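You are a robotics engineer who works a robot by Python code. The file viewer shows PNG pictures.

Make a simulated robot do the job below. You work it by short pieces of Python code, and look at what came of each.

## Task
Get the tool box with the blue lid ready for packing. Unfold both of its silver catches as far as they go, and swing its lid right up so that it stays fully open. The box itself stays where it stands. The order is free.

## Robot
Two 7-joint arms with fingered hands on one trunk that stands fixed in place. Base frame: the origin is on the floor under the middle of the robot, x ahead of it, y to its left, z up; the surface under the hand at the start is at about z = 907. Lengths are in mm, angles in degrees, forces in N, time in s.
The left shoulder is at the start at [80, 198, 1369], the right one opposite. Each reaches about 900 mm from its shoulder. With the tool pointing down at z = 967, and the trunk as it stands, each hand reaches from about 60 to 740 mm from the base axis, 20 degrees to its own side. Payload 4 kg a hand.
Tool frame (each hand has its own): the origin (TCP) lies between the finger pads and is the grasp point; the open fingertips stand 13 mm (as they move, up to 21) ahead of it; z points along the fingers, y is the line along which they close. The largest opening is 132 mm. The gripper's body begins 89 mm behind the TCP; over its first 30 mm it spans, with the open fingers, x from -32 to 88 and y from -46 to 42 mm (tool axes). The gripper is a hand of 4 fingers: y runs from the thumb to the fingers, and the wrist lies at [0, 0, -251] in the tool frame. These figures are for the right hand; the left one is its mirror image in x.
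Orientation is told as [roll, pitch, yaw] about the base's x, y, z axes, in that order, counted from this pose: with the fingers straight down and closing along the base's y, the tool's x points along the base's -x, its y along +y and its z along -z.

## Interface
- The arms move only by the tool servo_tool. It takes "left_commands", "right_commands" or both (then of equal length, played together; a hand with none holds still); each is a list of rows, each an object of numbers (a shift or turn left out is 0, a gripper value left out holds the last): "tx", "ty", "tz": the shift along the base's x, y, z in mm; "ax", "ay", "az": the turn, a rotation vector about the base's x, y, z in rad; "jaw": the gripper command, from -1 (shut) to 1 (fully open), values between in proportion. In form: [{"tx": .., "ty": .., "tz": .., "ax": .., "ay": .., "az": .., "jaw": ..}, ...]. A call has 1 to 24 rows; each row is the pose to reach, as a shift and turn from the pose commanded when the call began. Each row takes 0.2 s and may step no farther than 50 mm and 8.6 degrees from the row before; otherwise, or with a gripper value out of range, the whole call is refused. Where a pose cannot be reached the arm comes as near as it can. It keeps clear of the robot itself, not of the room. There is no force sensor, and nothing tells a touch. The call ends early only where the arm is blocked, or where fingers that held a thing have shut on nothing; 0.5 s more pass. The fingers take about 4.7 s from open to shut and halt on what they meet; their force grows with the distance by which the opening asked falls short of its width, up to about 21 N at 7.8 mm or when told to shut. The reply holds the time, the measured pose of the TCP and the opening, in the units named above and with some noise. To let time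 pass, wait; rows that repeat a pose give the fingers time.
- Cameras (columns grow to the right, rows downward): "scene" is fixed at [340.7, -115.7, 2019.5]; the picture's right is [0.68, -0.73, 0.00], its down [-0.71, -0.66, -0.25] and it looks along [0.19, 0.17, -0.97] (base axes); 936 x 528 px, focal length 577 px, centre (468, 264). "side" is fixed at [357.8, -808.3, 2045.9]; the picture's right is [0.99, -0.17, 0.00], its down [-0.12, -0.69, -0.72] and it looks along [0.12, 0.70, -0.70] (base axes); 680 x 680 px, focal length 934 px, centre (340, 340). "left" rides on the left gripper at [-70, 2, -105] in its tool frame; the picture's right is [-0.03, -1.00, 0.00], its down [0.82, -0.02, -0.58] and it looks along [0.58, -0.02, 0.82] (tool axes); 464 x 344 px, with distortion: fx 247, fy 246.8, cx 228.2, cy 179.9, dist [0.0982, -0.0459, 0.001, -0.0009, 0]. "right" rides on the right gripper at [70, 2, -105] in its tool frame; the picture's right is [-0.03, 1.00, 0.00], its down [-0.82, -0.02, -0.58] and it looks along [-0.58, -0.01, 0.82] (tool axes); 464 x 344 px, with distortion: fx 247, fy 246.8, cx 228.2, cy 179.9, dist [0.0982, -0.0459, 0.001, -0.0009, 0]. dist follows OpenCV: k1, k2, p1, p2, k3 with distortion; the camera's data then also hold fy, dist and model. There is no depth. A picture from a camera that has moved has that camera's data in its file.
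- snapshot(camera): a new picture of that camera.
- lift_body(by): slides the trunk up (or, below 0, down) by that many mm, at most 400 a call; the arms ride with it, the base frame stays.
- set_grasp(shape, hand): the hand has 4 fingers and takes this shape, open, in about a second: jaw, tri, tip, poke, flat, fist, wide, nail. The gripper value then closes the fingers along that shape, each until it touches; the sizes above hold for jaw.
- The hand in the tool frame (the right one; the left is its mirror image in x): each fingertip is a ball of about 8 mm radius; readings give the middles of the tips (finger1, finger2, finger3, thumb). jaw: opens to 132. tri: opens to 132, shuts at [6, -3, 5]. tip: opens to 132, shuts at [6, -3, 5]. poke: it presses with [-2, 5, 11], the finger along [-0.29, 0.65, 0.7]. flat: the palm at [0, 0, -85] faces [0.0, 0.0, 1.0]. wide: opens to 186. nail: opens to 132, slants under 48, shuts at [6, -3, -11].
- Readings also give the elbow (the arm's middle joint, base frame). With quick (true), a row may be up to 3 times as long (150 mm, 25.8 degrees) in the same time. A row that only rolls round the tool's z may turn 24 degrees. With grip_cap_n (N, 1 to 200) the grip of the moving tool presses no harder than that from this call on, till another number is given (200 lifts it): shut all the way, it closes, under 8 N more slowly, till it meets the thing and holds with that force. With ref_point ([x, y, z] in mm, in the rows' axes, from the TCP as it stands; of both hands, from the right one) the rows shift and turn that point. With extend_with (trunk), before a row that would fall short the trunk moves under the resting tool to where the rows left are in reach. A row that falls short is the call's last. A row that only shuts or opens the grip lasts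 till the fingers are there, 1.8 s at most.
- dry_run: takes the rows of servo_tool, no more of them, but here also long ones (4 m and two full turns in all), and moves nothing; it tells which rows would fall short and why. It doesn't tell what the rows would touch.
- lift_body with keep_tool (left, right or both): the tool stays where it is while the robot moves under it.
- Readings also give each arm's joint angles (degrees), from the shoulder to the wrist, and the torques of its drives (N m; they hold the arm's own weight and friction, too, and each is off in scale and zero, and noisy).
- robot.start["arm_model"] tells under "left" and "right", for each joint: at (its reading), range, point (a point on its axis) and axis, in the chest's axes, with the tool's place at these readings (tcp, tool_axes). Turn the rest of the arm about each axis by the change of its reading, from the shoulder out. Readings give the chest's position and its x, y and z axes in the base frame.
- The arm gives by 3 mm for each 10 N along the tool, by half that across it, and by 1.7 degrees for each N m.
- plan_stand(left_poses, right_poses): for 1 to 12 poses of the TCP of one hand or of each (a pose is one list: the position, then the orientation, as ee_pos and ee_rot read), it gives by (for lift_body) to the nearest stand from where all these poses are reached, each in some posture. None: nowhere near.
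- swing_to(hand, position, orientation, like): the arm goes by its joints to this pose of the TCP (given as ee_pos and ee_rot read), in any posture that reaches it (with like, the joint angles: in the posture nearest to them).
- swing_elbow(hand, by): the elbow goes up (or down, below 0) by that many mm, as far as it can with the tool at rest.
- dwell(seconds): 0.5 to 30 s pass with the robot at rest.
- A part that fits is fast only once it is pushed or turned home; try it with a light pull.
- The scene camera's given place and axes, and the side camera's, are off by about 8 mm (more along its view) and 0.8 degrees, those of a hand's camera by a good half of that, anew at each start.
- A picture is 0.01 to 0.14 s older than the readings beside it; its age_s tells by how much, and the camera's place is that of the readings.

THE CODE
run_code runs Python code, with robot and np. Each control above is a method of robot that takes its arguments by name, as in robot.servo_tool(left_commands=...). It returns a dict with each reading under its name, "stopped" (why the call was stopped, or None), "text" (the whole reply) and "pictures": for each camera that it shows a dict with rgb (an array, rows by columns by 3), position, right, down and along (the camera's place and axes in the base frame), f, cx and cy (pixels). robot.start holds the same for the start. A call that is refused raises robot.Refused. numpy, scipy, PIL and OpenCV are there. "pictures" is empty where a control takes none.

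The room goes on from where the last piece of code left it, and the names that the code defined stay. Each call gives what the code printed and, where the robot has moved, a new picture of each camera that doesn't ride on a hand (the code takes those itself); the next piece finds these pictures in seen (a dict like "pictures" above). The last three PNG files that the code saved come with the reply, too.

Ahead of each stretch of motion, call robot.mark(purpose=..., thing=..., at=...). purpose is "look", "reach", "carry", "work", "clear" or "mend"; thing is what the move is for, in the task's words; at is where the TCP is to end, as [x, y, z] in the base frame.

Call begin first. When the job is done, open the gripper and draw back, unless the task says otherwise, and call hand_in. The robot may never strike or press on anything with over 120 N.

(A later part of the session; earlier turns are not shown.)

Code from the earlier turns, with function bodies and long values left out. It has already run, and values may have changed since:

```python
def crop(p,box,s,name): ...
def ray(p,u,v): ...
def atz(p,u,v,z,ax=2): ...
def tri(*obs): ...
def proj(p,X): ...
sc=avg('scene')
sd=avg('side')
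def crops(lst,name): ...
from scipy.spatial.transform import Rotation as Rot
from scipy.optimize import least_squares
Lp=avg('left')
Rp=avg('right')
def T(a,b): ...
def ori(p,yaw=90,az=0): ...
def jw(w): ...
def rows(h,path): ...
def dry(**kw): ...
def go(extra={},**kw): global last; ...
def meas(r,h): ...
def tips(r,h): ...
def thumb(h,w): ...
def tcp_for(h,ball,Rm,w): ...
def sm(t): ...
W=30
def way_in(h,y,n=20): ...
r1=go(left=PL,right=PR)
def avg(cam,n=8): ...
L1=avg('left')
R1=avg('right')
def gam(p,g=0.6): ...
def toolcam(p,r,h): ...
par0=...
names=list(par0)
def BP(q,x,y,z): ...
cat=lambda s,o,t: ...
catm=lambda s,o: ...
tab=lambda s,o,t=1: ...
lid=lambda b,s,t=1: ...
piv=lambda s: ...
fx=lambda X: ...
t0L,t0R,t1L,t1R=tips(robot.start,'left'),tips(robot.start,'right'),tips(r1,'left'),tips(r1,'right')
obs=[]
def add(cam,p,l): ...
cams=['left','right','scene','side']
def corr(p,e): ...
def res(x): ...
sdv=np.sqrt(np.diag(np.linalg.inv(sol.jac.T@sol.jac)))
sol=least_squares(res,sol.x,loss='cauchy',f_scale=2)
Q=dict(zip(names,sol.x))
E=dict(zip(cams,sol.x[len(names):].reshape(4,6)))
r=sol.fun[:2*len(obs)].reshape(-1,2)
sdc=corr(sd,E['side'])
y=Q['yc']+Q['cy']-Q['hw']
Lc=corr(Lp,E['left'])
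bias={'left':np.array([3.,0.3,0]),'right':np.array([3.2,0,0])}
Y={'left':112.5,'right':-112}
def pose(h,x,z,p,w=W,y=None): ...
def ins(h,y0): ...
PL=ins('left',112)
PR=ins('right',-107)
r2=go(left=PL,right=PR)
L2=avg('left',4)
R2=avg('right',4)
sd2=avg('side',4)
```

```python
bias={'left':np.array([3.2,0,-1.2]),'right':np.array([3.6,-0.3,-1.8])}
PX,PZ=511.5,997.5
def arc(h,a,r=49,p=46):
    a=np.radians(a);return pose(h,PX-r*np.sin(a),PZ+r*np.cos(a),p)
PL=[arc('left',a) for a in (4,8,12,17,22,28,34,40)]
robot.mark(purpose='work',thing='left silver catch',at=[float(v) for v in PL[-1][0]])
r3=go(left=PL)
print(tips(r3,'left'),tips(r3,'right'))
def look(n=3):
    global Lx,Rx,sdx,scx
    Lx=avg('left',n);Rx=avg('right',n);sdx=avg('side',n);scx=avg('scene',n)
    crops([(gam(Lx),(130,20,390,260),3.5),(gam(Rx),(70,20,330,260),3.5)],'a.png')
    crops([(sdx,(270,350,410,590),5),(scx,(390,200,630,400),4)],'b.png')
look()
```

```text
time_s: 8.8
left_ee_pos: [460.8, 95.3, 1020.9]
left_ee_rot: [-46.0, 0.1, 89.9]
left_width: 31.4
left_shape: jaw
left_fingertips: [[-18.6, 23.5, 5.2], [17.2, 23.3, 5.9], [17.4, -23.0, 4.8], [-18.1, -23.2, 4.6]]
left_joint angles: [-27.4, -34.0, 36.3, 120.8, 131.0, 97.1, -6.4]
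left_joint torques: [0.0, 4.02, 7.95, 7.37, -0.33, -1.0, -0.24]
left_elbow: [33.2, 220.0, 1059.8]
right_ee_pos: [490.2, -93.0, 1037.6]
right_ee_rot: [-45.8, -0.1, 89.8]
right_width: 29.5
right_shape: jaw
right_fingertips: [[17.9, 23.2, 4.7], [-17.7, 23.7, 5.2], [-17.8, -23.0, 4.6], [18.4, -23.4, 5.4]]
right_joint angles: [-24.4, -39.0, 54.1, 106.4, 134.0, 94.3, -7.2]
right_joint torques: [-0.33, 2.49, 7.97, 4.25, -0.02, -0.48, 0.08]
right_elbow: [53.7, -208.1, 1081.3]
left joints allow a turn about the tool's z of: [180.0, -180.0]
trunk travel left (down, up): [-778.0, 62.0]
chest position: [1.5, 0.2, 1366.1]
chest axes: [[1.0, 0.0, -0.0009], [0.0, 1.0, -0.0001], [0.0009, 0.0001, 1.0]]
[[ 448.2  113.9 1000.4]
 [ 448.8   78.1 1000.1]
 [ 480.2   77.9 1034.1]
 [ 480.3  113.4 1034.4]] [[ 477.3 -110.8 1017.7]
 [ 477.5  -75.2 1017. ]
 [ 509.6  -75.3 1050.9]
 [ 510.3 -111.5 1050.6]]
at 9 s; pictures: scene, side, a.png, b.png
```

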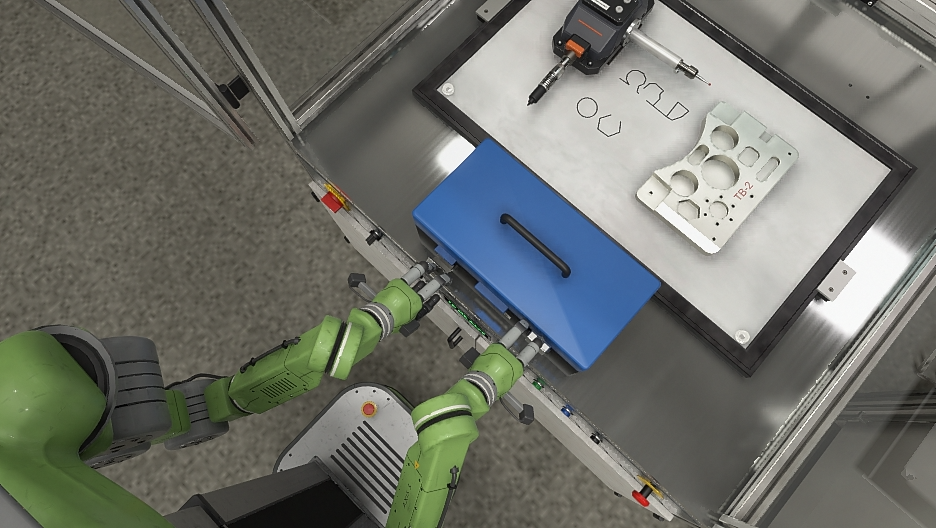

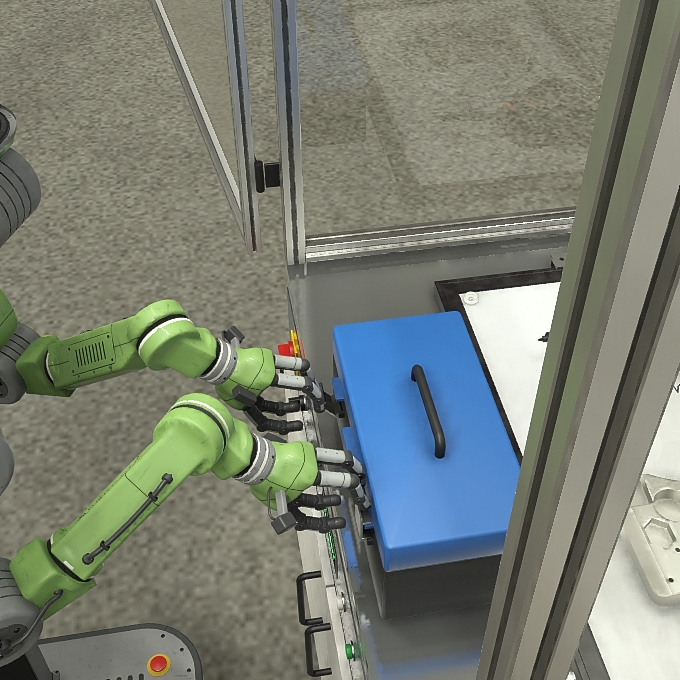

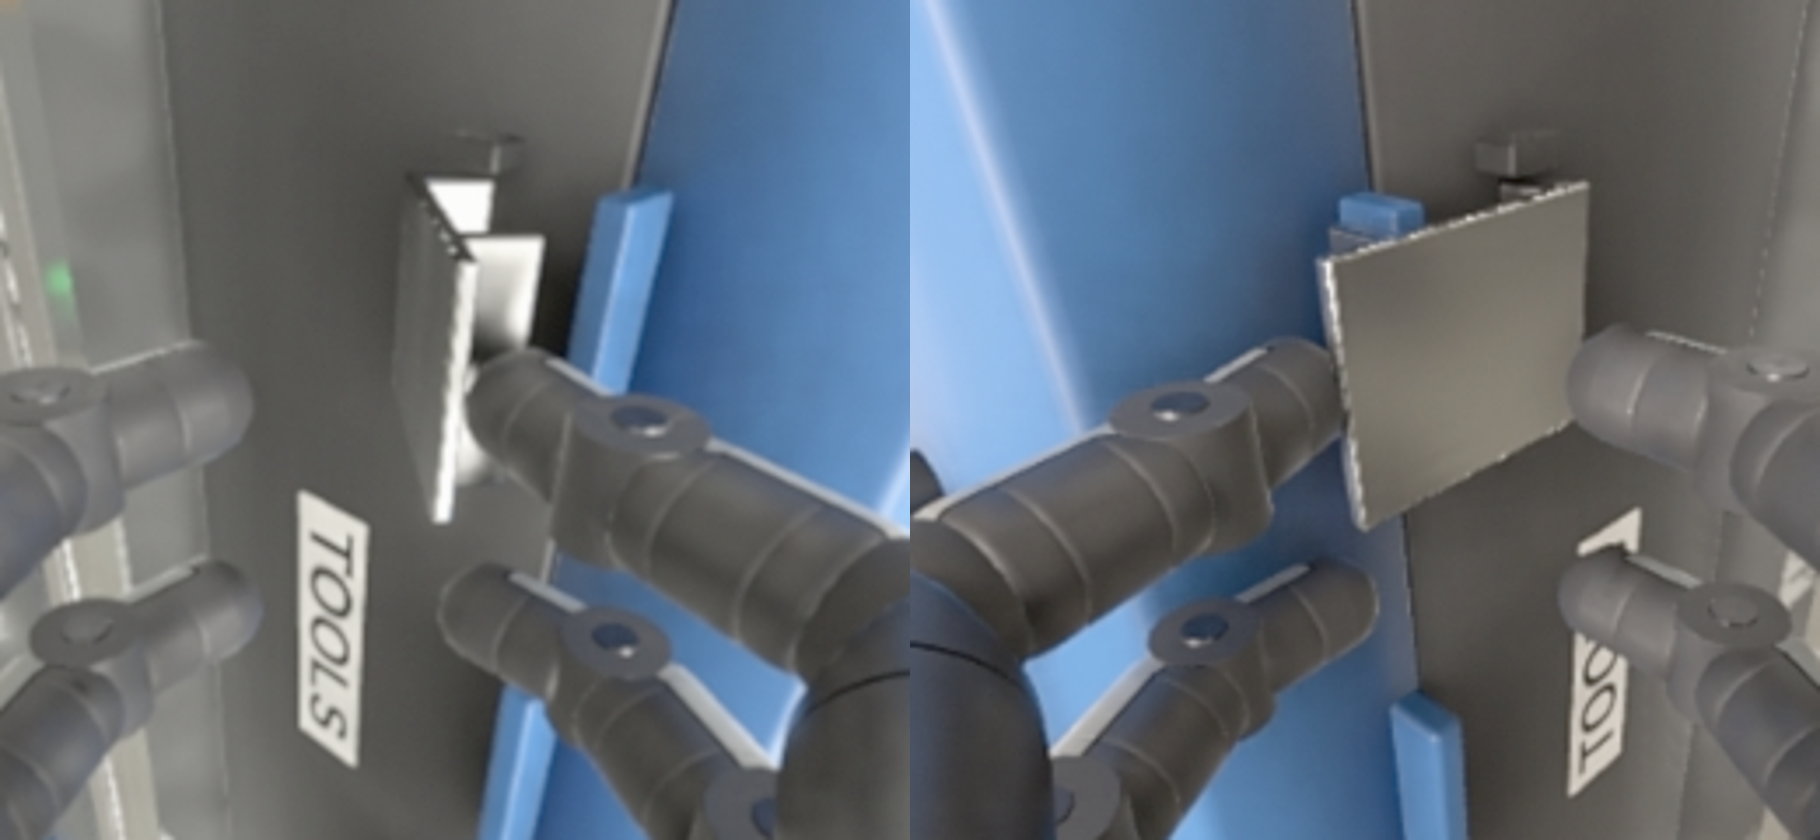

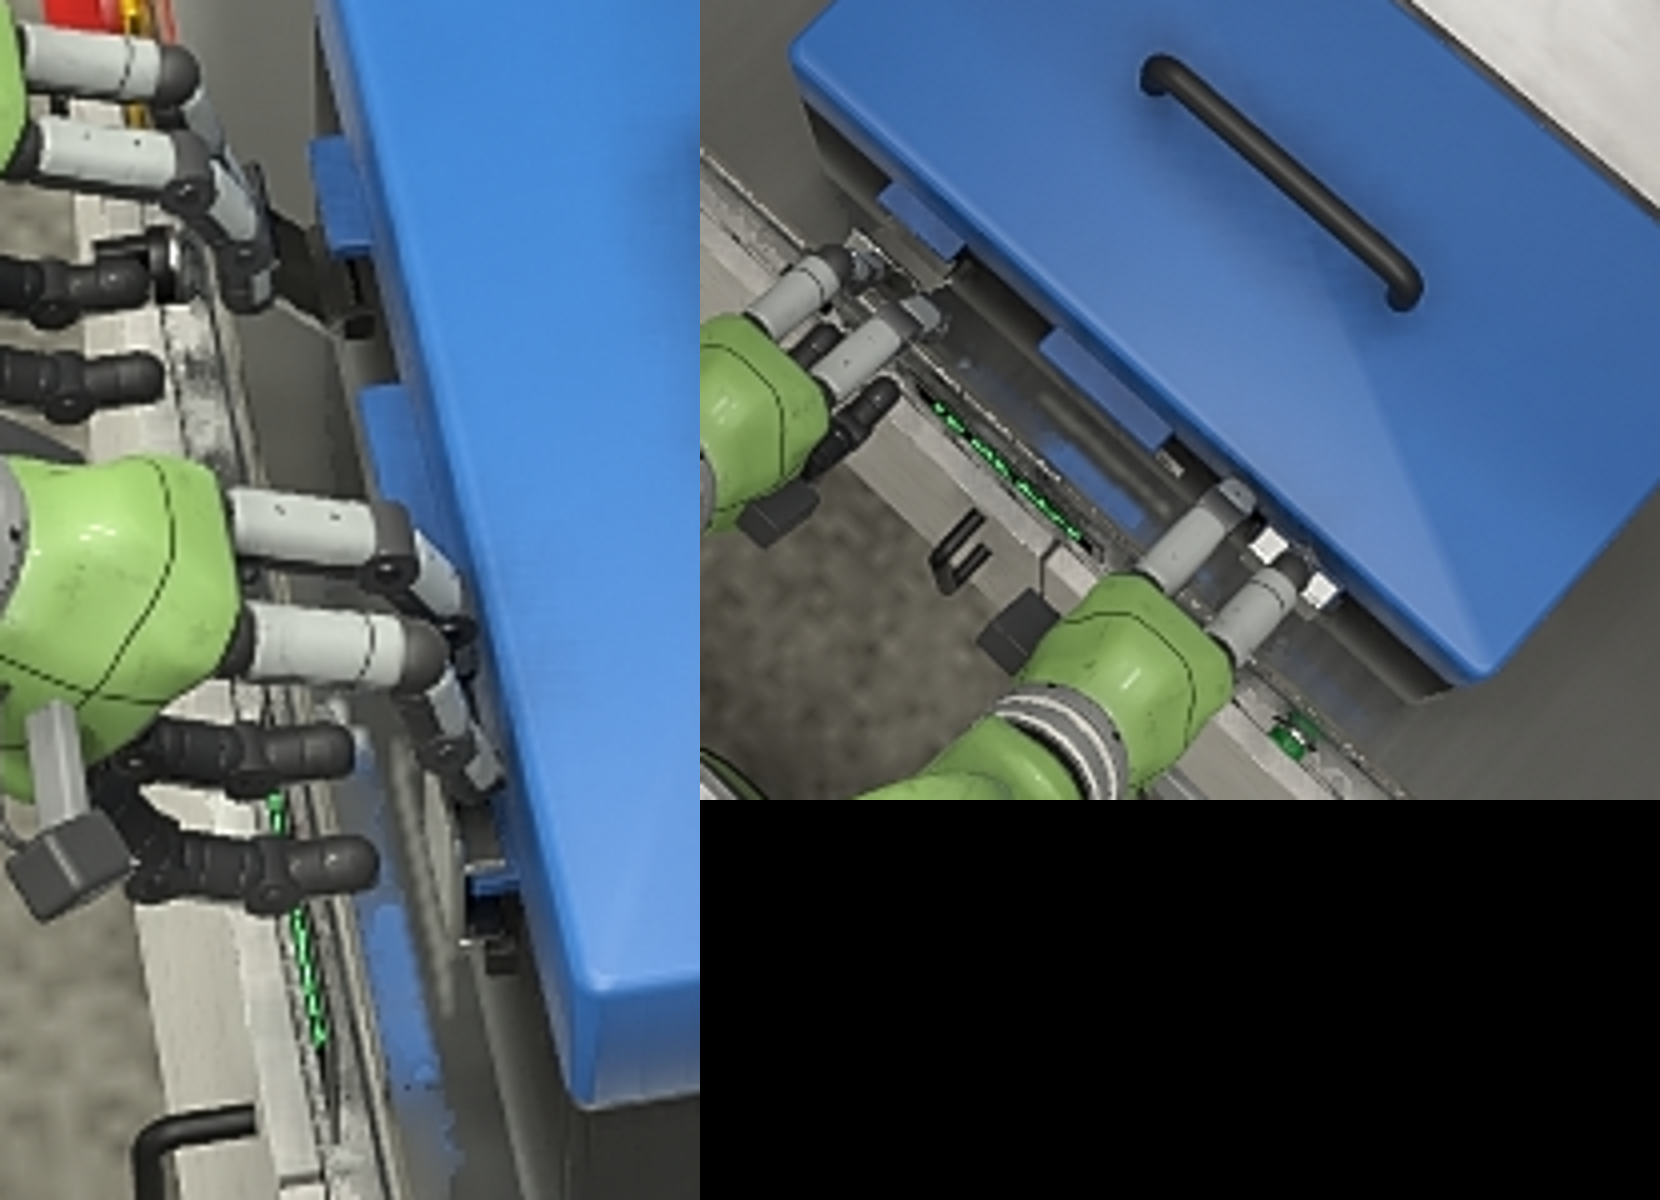

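```python
def catch_pts(s,ang):
    a=np.radians(ang);out={}
    for n,(dx,dz) in dict(top=(-9.7,50),bot=(-9.7,0),hook=(4.5,40.7)).items():
        for o in (1,-1):
            out[n,o]=np.array([PX+dx*np.cos(a)-dz*np.sin(a),.3+s*(112.2+o*19.7),PZ+dx*np.sin(a)+dz*np.cos(a)])
    return out
def cang(p,h,u,v,o=1):
    s=1 if h=='left' else -1;pc=corr(p,E[h]);A=np.arange(0,190,.5)
    d=[np.linalg.norm(proj(pc,catch_pts(s,a)['top',o])-[u,v]) for a in A];return A[np.argmin(d)],round(min(d),1)
print(cang(Lx,'left',130+460/3.5,20+262/3.5),cang(Lx,'left',130+433/3.5,20+522/3.5,-1))
PL=[arc('left',a,48.5) for a in np.linspace(44,82,10)]
PR=[arc('right',a) for a in (4,8,12,17,22,28,35,43,51,58)]
d=dry(left=PL,right=PR)
if 'every row is in reach' in d['text']:
    robot.mark(purpose='work',thing='both silver catches',at=[float(v) for v in PR[-1][0]])
    r4=go(left=PL,right=PR)
    print(tips(r4,'left'),tips(r4,'right'))
    look()
```

```text
(np.float64(41.0), np.float64(3.4)) (np.float64(41.0), np.float64(4.3))
every row is in reach
left fingertips at the last pose, as now bent (base frame): [[432.0, 112.0, 971.0], [432.0, 76.0, 971.0], [464.0, 76.0, 1004.0], [464.0, 112.0, 1004.0]]
right fingertips at the last pose, as now bent (base frame): [[438.0, -112.0, 990.0], [438.0, -76.0, 990.0], [470.0, -76.0, 1023.0], [470.0, -112.0, 1023.0]]
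time_s: 12.0
left_ee_pos: [443.9, 95.6, 990.8]
left_ee_rot: [-46.0, 0.0, 90.0]
left_width: 29.1
left_shape: jaw
left_fingertips: [[-18.6, 23.5, 5.2], [17.2, 23.3, 5.9], [17.4, -23.0, 4.8], [-17.9, -22.7, 6.4]]
left_joint angles: [-29.2, -36.7, 31.2, 122.1, 132.4, 89.8, 0.3]
left_joint torques: [-0.18, 2.58, 6.95, 7.03, -0.45, -0.82, -0.17]
left_elbow: [13.2, 236.0, 1057.6]
right_ee_pos: [449.9, -95.1, 1010.0]
right_ee_rot: [-45.8, -0.1, 89.8]
right_width: 28.6
right_shape: jaw
right_fingertips: [[17.9, 23.2, 4.7], [-17.7, 23.7, 5.2], [-17.8, -23.0, 4.6], [17.6, -23.3, 7.1]]
right_joint angles: [-28.6, -45.7, 48.8, 113.0, 132.8, 89.2, 0.5]
right_joint torques: [-0.38, 1.61, 7.55, 4.93, -0.28, -1.13, 0.08]
right_elbow: [13.5, -232.6, 1081.7]
left joints allow a turn about the tool's z of: [180.0, -170.0]
right joints allow a turn about the tool's z of: [180.0, -180.0]
trunk travel left (down, up): [-778.0, 62.0]
chest position: [0.6, -0.5, 1366.1]
chest axes: [[1.0, 0.0, -0.0002], [0.0, 1.0, 0.0], [0.0002, 0.0, 1.0]]
[[ 431.3  114.2  970.3]
 [ 432.    78.4  969.9]
 [ 463.3   78.2 1004. ]
 [ 464.3  113.5 1002.7]] [[ 437.  -112.9  990.1]
 [ 437.2  -77.3  989.4]
 [ 469.3  -77.4 1023.3]
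 [ 471.2 -112.8 1021.7]]
at 12 s; pictures: scene, side, a.png, b.png
```

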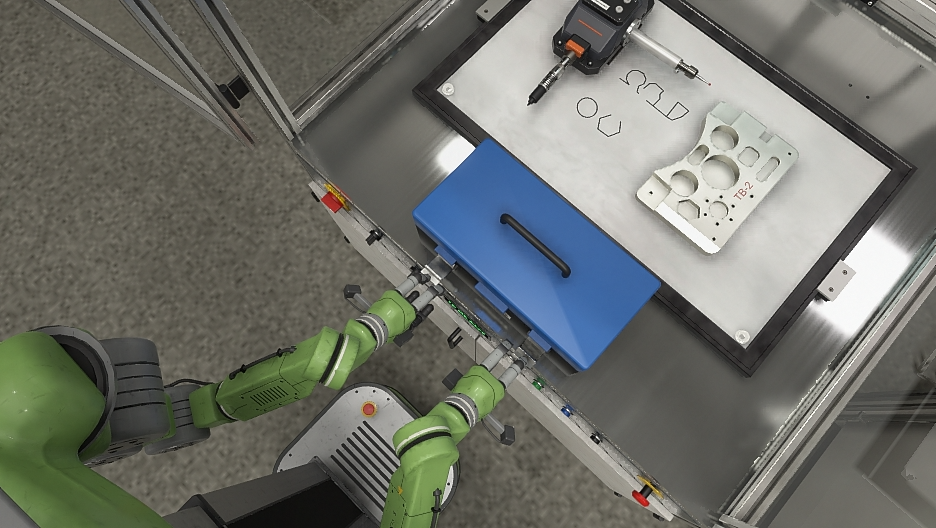

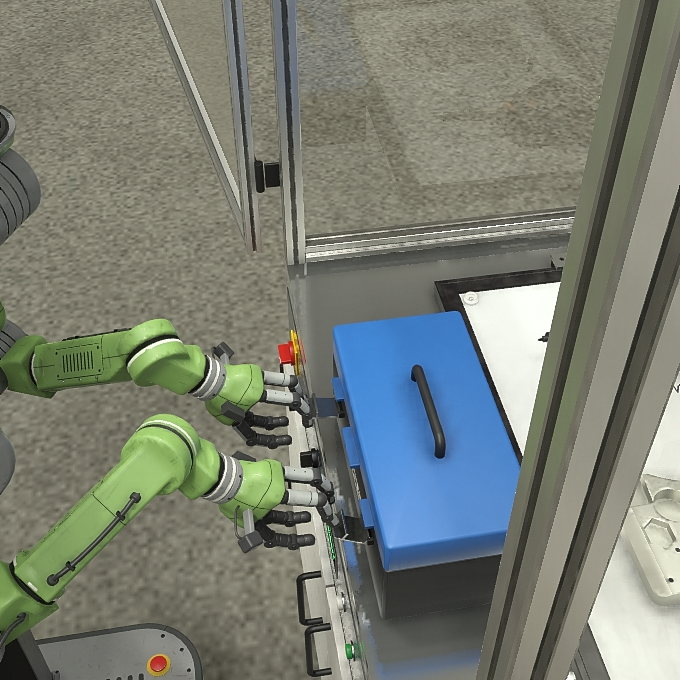

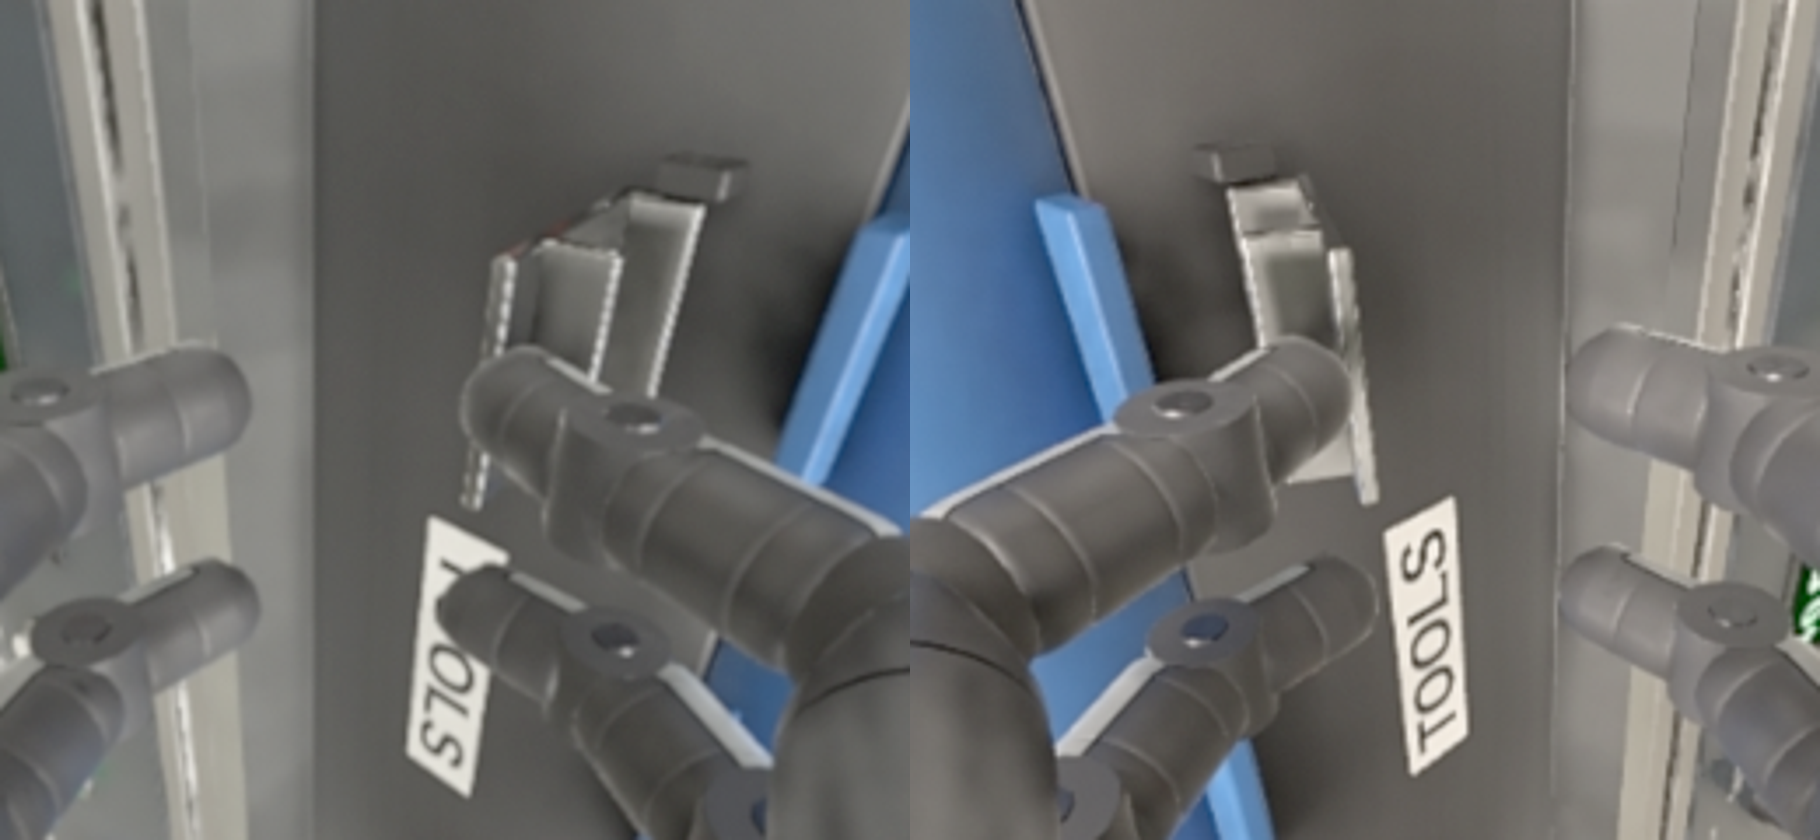

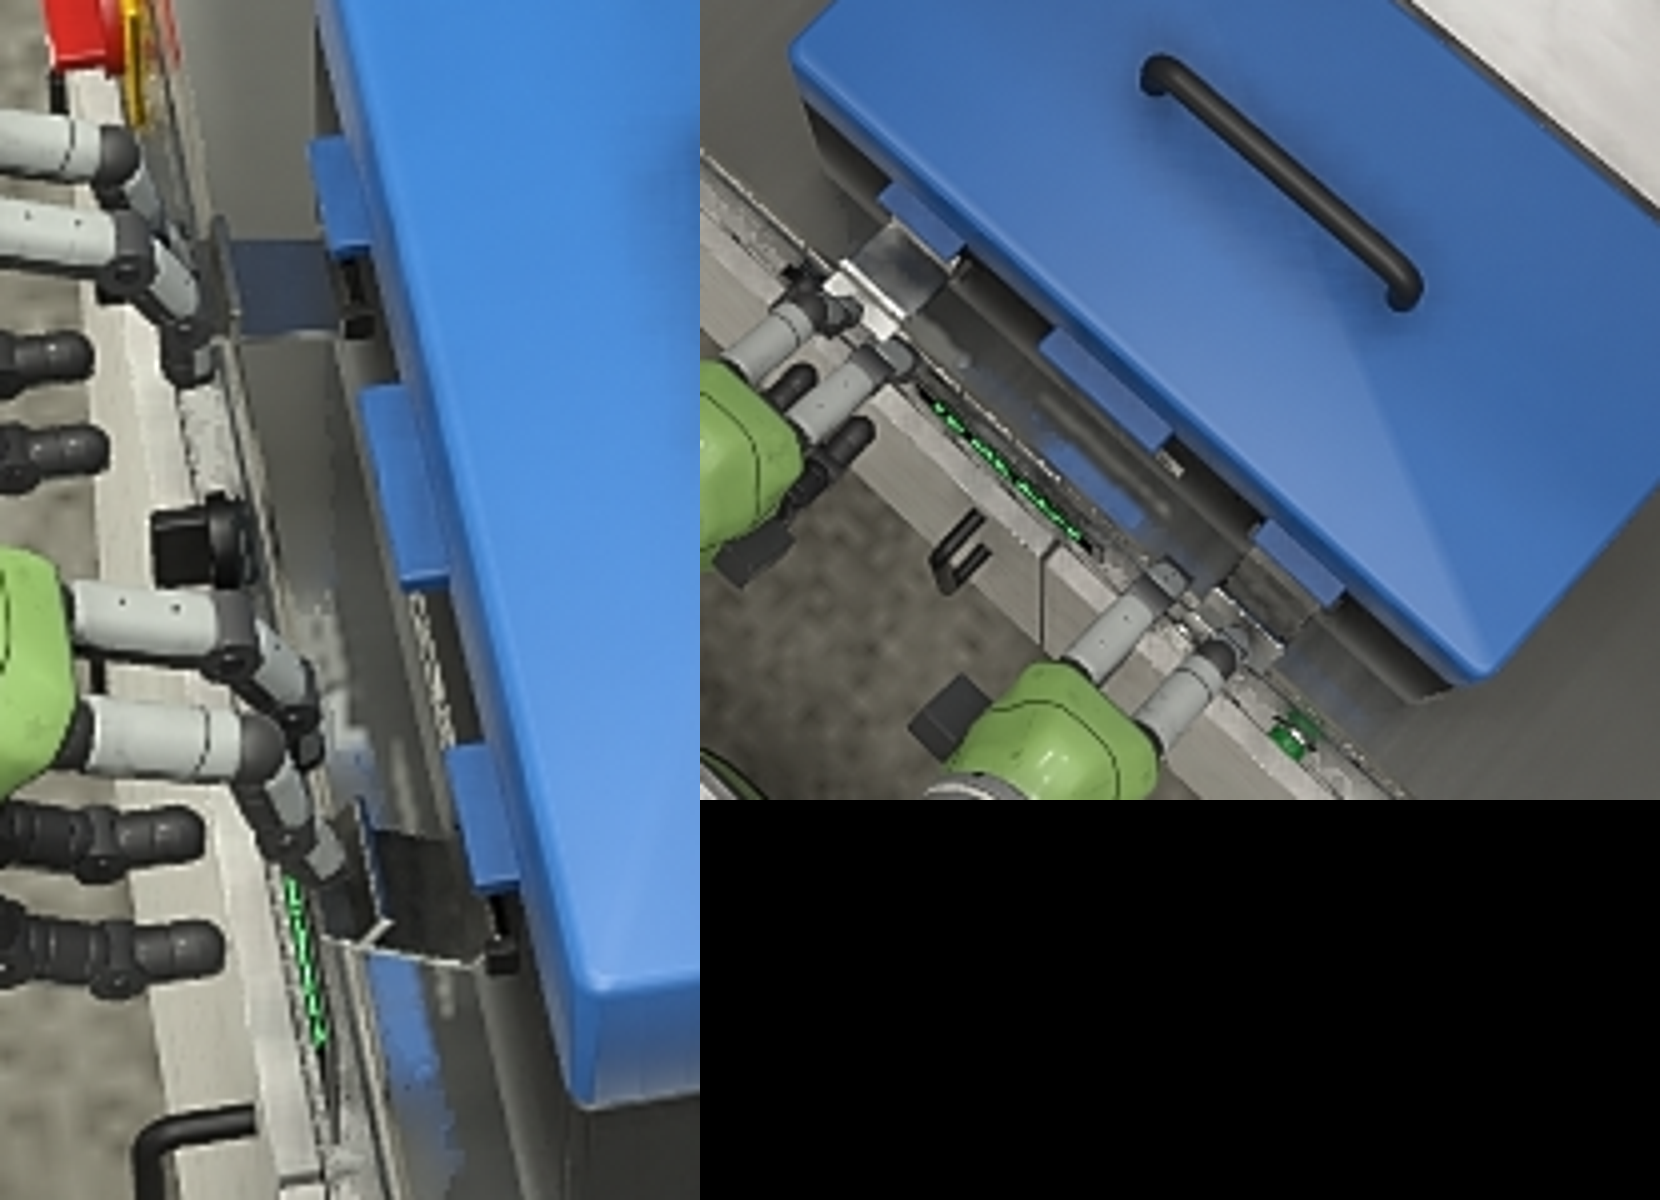

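```python
Lc=corr(Lx,E['left']);Rc=corr(Rx,E['right'])
def pl(pc,u,v,y):return atz(pc,u,v,y,1).round(1)
print('L lip',pl(Lc,130+503/3.5,20+258/3.5,132.2),pl(Lc,130+470/3.5,20+507/3.5,92.8))
print('L hook',pl(Lc,130+620/3.5,20+255/3.5,132.2),pl(Lc,130+540/3.5,20+240/3.5,132.2))
print('L foot',pl(Lc,130+705/3.5,20+205/3.5,132.2),pl(Lc,130+630/3.5,20+190/3.5,132.2))
print('R lip',pl(Rc,70+(1340-910)/3.5,20+250/3.5,-131.6),pl(Rc,70+(1370-910)/3.5,20+503/3.5,-92.2))
print('R hook',pl(Rc,70+(1243-910)/3.5,20+232/3.5,-131.6))
print('side R lip',pl(sdc,270+320/5,350+938/5,-131.6),'bot',pl(sdc,270+478/5,350+965/5,-131.6),'hook',pl(sdc,270+390/5,350+920/5,-131.6))
print('side L',pl(sdc,270+215/5,350+340/5,92.8),pl(sdc,270+335/5,350+335/5,92.8))
```

```text
L lip [468.5 132.2 994.2] [467.1  92.8 995.3]
L hook [ 481.4  132.2 1004.8] [479.3 132.2 993.1]
L foot [ 514.8  132.2 1001. ] [514.9 132.2 987.6]
R lip [ 466.3 -131.6 1012. ] [ 466.8  -92.2 1011.8]
R hook [ 484.1 -131.6 1015.5]
side R lip [ 466.1 -131.6 1015.1] bot [ 508.2 -131.6  991.5] hook [ 484.5 -131.6 1018.5]
side L [472.1  92.8 995.1] [508.2  92.8 990.1]
at 12 s; pictures: none, as the robot has not moved
```

```python
PX,PZ=514.5,1000.5
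bias={'left':np.array([3.2,-0.5,-1.2]),'right':np.array([3.6,0,-1.8])}
PL=[arc('left',a,r) for a,r in zip(np.linspace(90,110,7),(48.5,47,46.5,46.5,46.5,46.5,46.5))]
PR=[arc('right',a,r) for a,r in zip(np.linspace(67,100,7),(48.5,47,46.5,46.5,46.5,46.5,46.5))]
def state(r):
    for h in('left','right'):
        t=tips(r,h)[3];print(h,'thumb',r[h+'_fingertips'][3],t,'ang',round(np.degrees(np.arctan2(PX-t[0],t[2]-PZ)),1),'r',round(np.hypot(PX-t[0],t[2]-PZ),1))
d=dry(left=PL,right=PR)
if 'every row is in reach' in d['text']:
    robot.mark(purpose='work',thing='both silver catches',at=[float(v) for v in PR[-1][0]])
    r5=go(left=PL,right=PR);state(r5)
    look()
```

```text
every row is in reach
left fingertips at the last pose, as now bent (base frame): [[439.0, 112.0, 951.0], [439.0, 76.0, 951.0], [471.0, 76.0, 984.0], [472.0, 112.0, 983.0]]
right fingertips at the last pose, as now bent (base frame): [[437.0, -112.0, 959.0], [437.0, -76.0, 959.0], [469.0, -76.0, 992.0], [470.0, -112.0, 991.0]]
time_s: 13.9
left_ee_pos: [447.4, 94.7, 985.2]
left_ee_rot: [-48.3, -0.6, 90.3]
left_width: 33.0
left_shape: jaw
left_fingertips: [[-18.6, 23.5, 5.2], [17.2, 23.3, 5.9], [17.4, -23.0, 4.8], [-17.4, -25.9, 5.0]]
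left_joint angles: [-29.6, -35.4, 29.2, 120.4, 131.8, 85.5, 3.5]
left_joint torques: [0.9, -2.05, -1.5, -3.62, 1.64, 2.8, 0.04]
left_elbow: [9.8, 234.4, 1056.9]
right_ee_pos: [447.0, -93.8, 986.0]
right_ee_rot: [-46.9, 0.0, 89.8]
right_width: 33.0
right_shape: jaw
right_fingertips: [[17.9, 23.2, 4.7], [-17.7, 23.7, 5.2], [-17.8, -23.0, 4.6], [18.4, -26.9, 4.7]]
right_joint angles: [-29.0, -44.6, 44.6, 111.3, 133.9, 83.1, 5.0]
right_joint torques: [-0.31, -1.19, 4.05, 1.62, 0.58, 0.75, 0.11]
right_elbow: [6.8, -238.6, 1077.7]
left joints allow a turn about the tool's z of: [180.0, -170.0]
right joints allow a turn about the tool's z of: [170.0, -180.0]
trunk travel left (down, up): [-778.0, 62.0]
chest position: [-7.0, -1.4, 1366.4]
chest axes: [[1.0, 0.0, 0.0054], [0.0, 1.0, 0.0005], [-0.0054, -0.0005, 1.0]]
left thumb [-17.4, -25.9, 5.0] [ 468.3  112.  1001.4] ang 88.9 r 46.2
right thumb [18.4, -26.9, 4.7] [ 468.7 -112.3 1002.4] ang 87.6 r 45.8
at 14 s; pictures: scene, side, a.png, b.png
```

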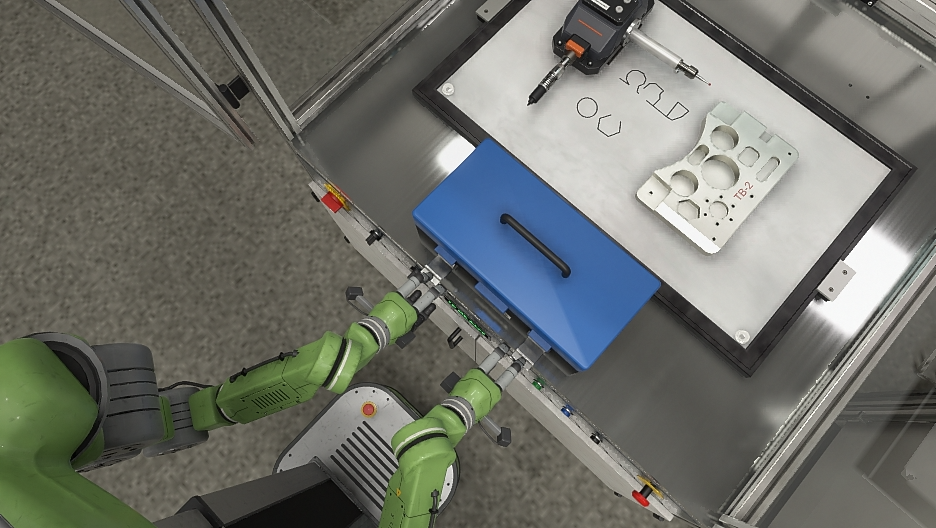

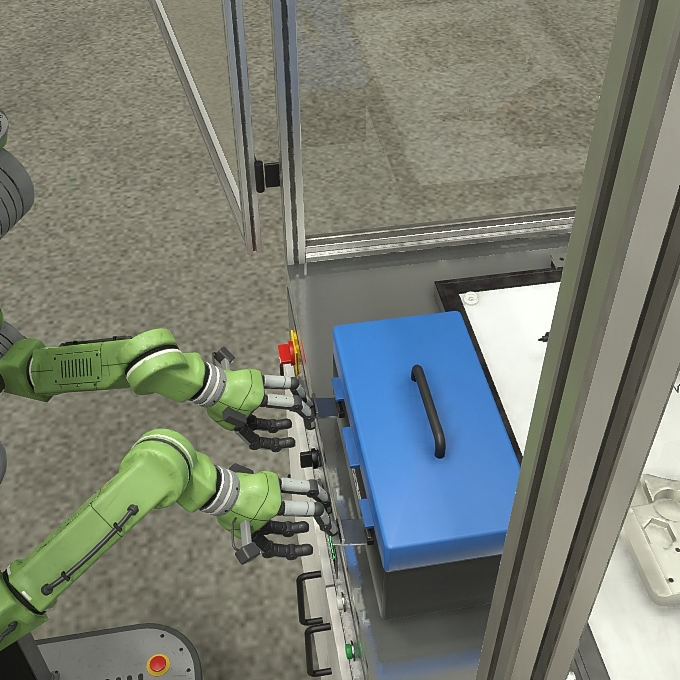

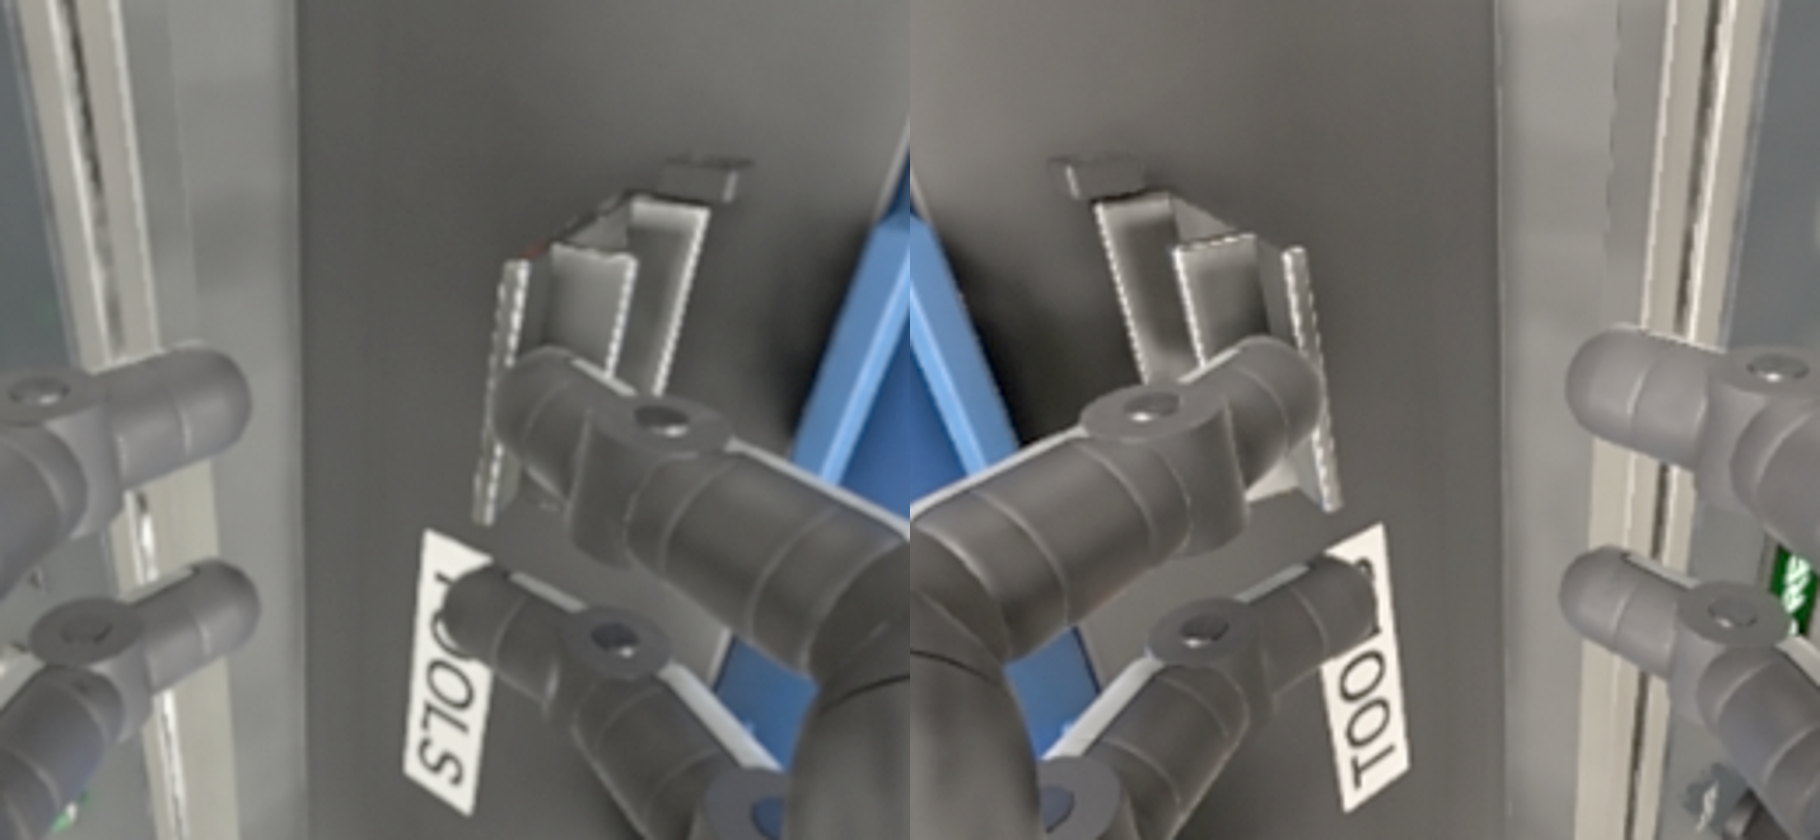

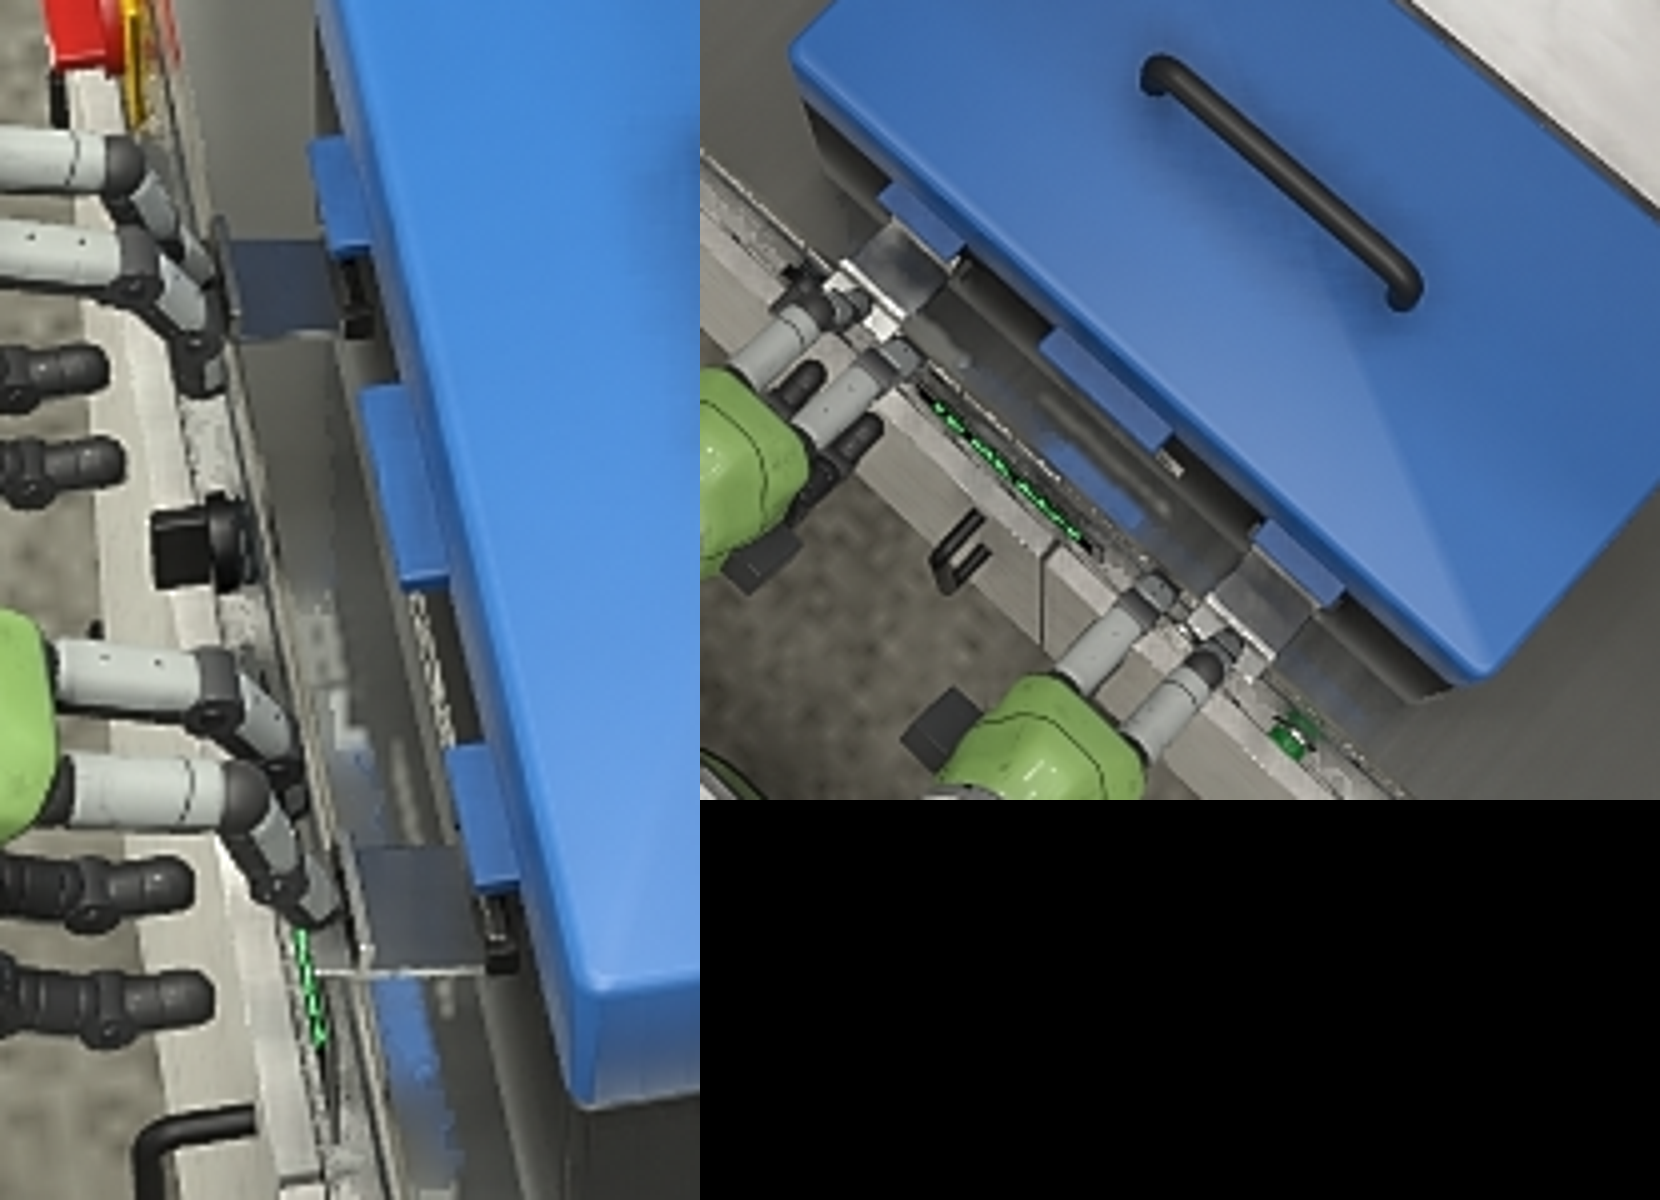

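```python
def lowpose(x,z,p,w,y=0):
    Rm=ori(p);return (np.array([x,y,z])-Rm@np.array([0,w/2+8,5.])+bias['right'],Rm,w)
def bez(p0,c1,c2,p1,s): return (1-s)**3*p0+3*s*(1-s)**2*c1+3*s*s*(1-s)*c2+s**3*p1
PL=[pose('left',468,995,46),pose('left',463,1007,46)]
PR=[pose('right',466.5,1000,46),pose('right',461,1008,46)]
n=14
l0=PL[-1][0];l1=np.array([420,245,1085.]);q0=PR[-1][0];q1=lowpose(500,1013,80,62)[0]
for i in range(1,n+1):
    t=i/n;s=0.35*(1-(1-t)**2)+0.65*sm(t)
    PL.append((bez(l0,l0+[-20,0,25],l1+[0,-60,-20],l1,s),ori(46),min(132,30+max(0,i-1)*8.5)))
    PR.append((bez(q0,q0+[-18,25,20],q1+[-40,-5,0],q1,s),ori(46+34*s),min(62,30+max(0,i-2)*4)))
for p,Rm,w in PR: print(p.round(),[(p-bias['right']+Rm@np.array([18,b*(w/2+8),5])).round() for b in (1,-1)])
d=dry(left=PL,right=PR)
if 'every row is in reach' in d['text']:
    robot.mark(purpose='reach',thing='front tab of the blue lid',at=[float(v) for v in PR[-1][0]])
    r6=go(left=PL,right=PR);print(tips(r6,'right'))
    look();R6=Rx;sd6=sdx;sc6=scx
    crops([(gam(Rx),(0,0,464,344),3)],'a.png')
```

```text
[451. -94. 985.] [array([ 435., -112.,  967.]), array([ 466., -112., 1000.])]
[445. -94. 993.] [array([ 429., -112.,  975.]), array([ 461., -112., 1008.])]
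[442. -89. 997.] [array([ 427., -107.,  978.]), array([ 458., -107., 1012.])]
[ 441.  -83. 1002.] [array([ 426., -101.,  983.]), array([ 456., -101., 1018.])]
[ 441.  -74. 1008.] [array([426., -92., 986.]), array([ 456.,  -92., 1026.])]
[ 443.  -64. 1014.] [array([428., -82., 991.]), array([ 458.,  -82., 1036.])]
[ 447.  -52. 1022.] [array([433., -70., 996.]), array([ 462.,  -70., 1046.])]
[ 453.  -41. 1029.] [array([ 439.,  -59., 1001.]), array([ 468.,  -59., 1056.])]
[ 461.  -29. 1035.] [array([ 448.,  -47., 1005.]), array([ 475.,  -47., 1065.])]
[ 469.  -20. 1041.] [array([ 458.,  -38., 1008.]), array([ 483.,  -38., 1074.])]
[ 478.  -12. 1045.] [array([ 468.,  -30., 1010.]), array([ 491.,  -30., 1080.])]
[ 487.   -6. 1048.] [array([ 478.,  -24., 1011.]), array([ 498.,  -24., 1086.])]
[ 494.   -3. 1050.] [array([ 487.,  -21., 1012.]), array([ 505.,  -21., 1088.])]
[ 5.00e+02 -1.00e+00  1.05e+03] [array([ 494.,  -19., 1013.]), array([ 509.,  -19., 1089.])]
[ 504.   -0. 1050.] [array([ 498.,  -18., 1013.]), array([ 512.,  -18., 1090.])]
[ 505.   -0. 1050.] [array([ 500.,  -18., 1013.]), array([ 514.,  -18., 1090.])]
every row is in reach
left fingertips at the last pose, as now bent (base frame): [[405.0, 263.0, 1066.0], [405.0, 227.0, 1066.0], [437.0, 227.0, 1099.0], [439.0, 263.0, 1101.0]]
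right fingertips at the last pose, as now bent (base frame): [[503.0, -18.0, 1028.0], [503.0, 18.0, 1028.0], [511.0, 18.0, 1073.0], [512.0, -18.0, 1077.0]]
time_s: 17.3
left_ee_pos: [417.8, 216.5, 1073.2]
left_ee_rot: [-46.0, 0.0, 90.1]
left_width: 111.4
left_shape: jaw
left_fingertips: [[-18.4, 64.9, 6.2], [17.8, 64.9, 6.6], [17.8, -64.7, 4.6], [-18.9, -64.7, 4.9]]
left_joint angles: [6.5, -44.7, 39.9, 135.8, 152.5, 102.9, -37.0]
left_joint torques: [0.74, 2.2, 6.96, 6.59, 0.07, -0.65, -0.31]
left_elbow: [-17.4, 186.7, 1073.3]
right_ee_pos: [483.2, -6.9, 1047.8]
right_ee_rot: [-74.3, 0.1, 89.9]
right_width: 61.8
right_shape: jaw
right_fingertips: [[17.3, 38.8, 5.1], [-17.5, 39.6, 4.2], [-18.3, -38.8, 4.9], [19.6, -38.9, 4.8]]
right_joint angles: [-50.0, -34.5, 36.7, 105.0, 101.5, 69.6, 39.4]
right_joint torques: [-0.21, 3.13, 7.77, 5.03, -0.71, -1.09, 0.03]
right_elbow: [43.9, -240.6, 1061.0]
left joints allow a turn about the tool's z of: [40.0, -210.0]
right joints allow a turn about the tool's z of: [140.0, -230.0]
trunk travel left (down, up): [-774.0, 66.0]
chest position: [0.4, 0.2, 1365.5]
chest axes: [[1.0, 0.0, -0.0004], [0.0, 1.0, -0.0002], [0.0004, 0.0002, 1.0]]
stopped in row 13 (left hand): the arm was blocked (arm near the robot's body); the commanded pose is now the measured one
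[[ 477.6  -24.3 1009.1]
 [ 476.6   10.5 1008.5]
 [ 498.4   11.4 1083.8]
 [ 498.3  -26.5 1084. ]]
at 17 s; pictures: scene, side, b.png, a.png
```

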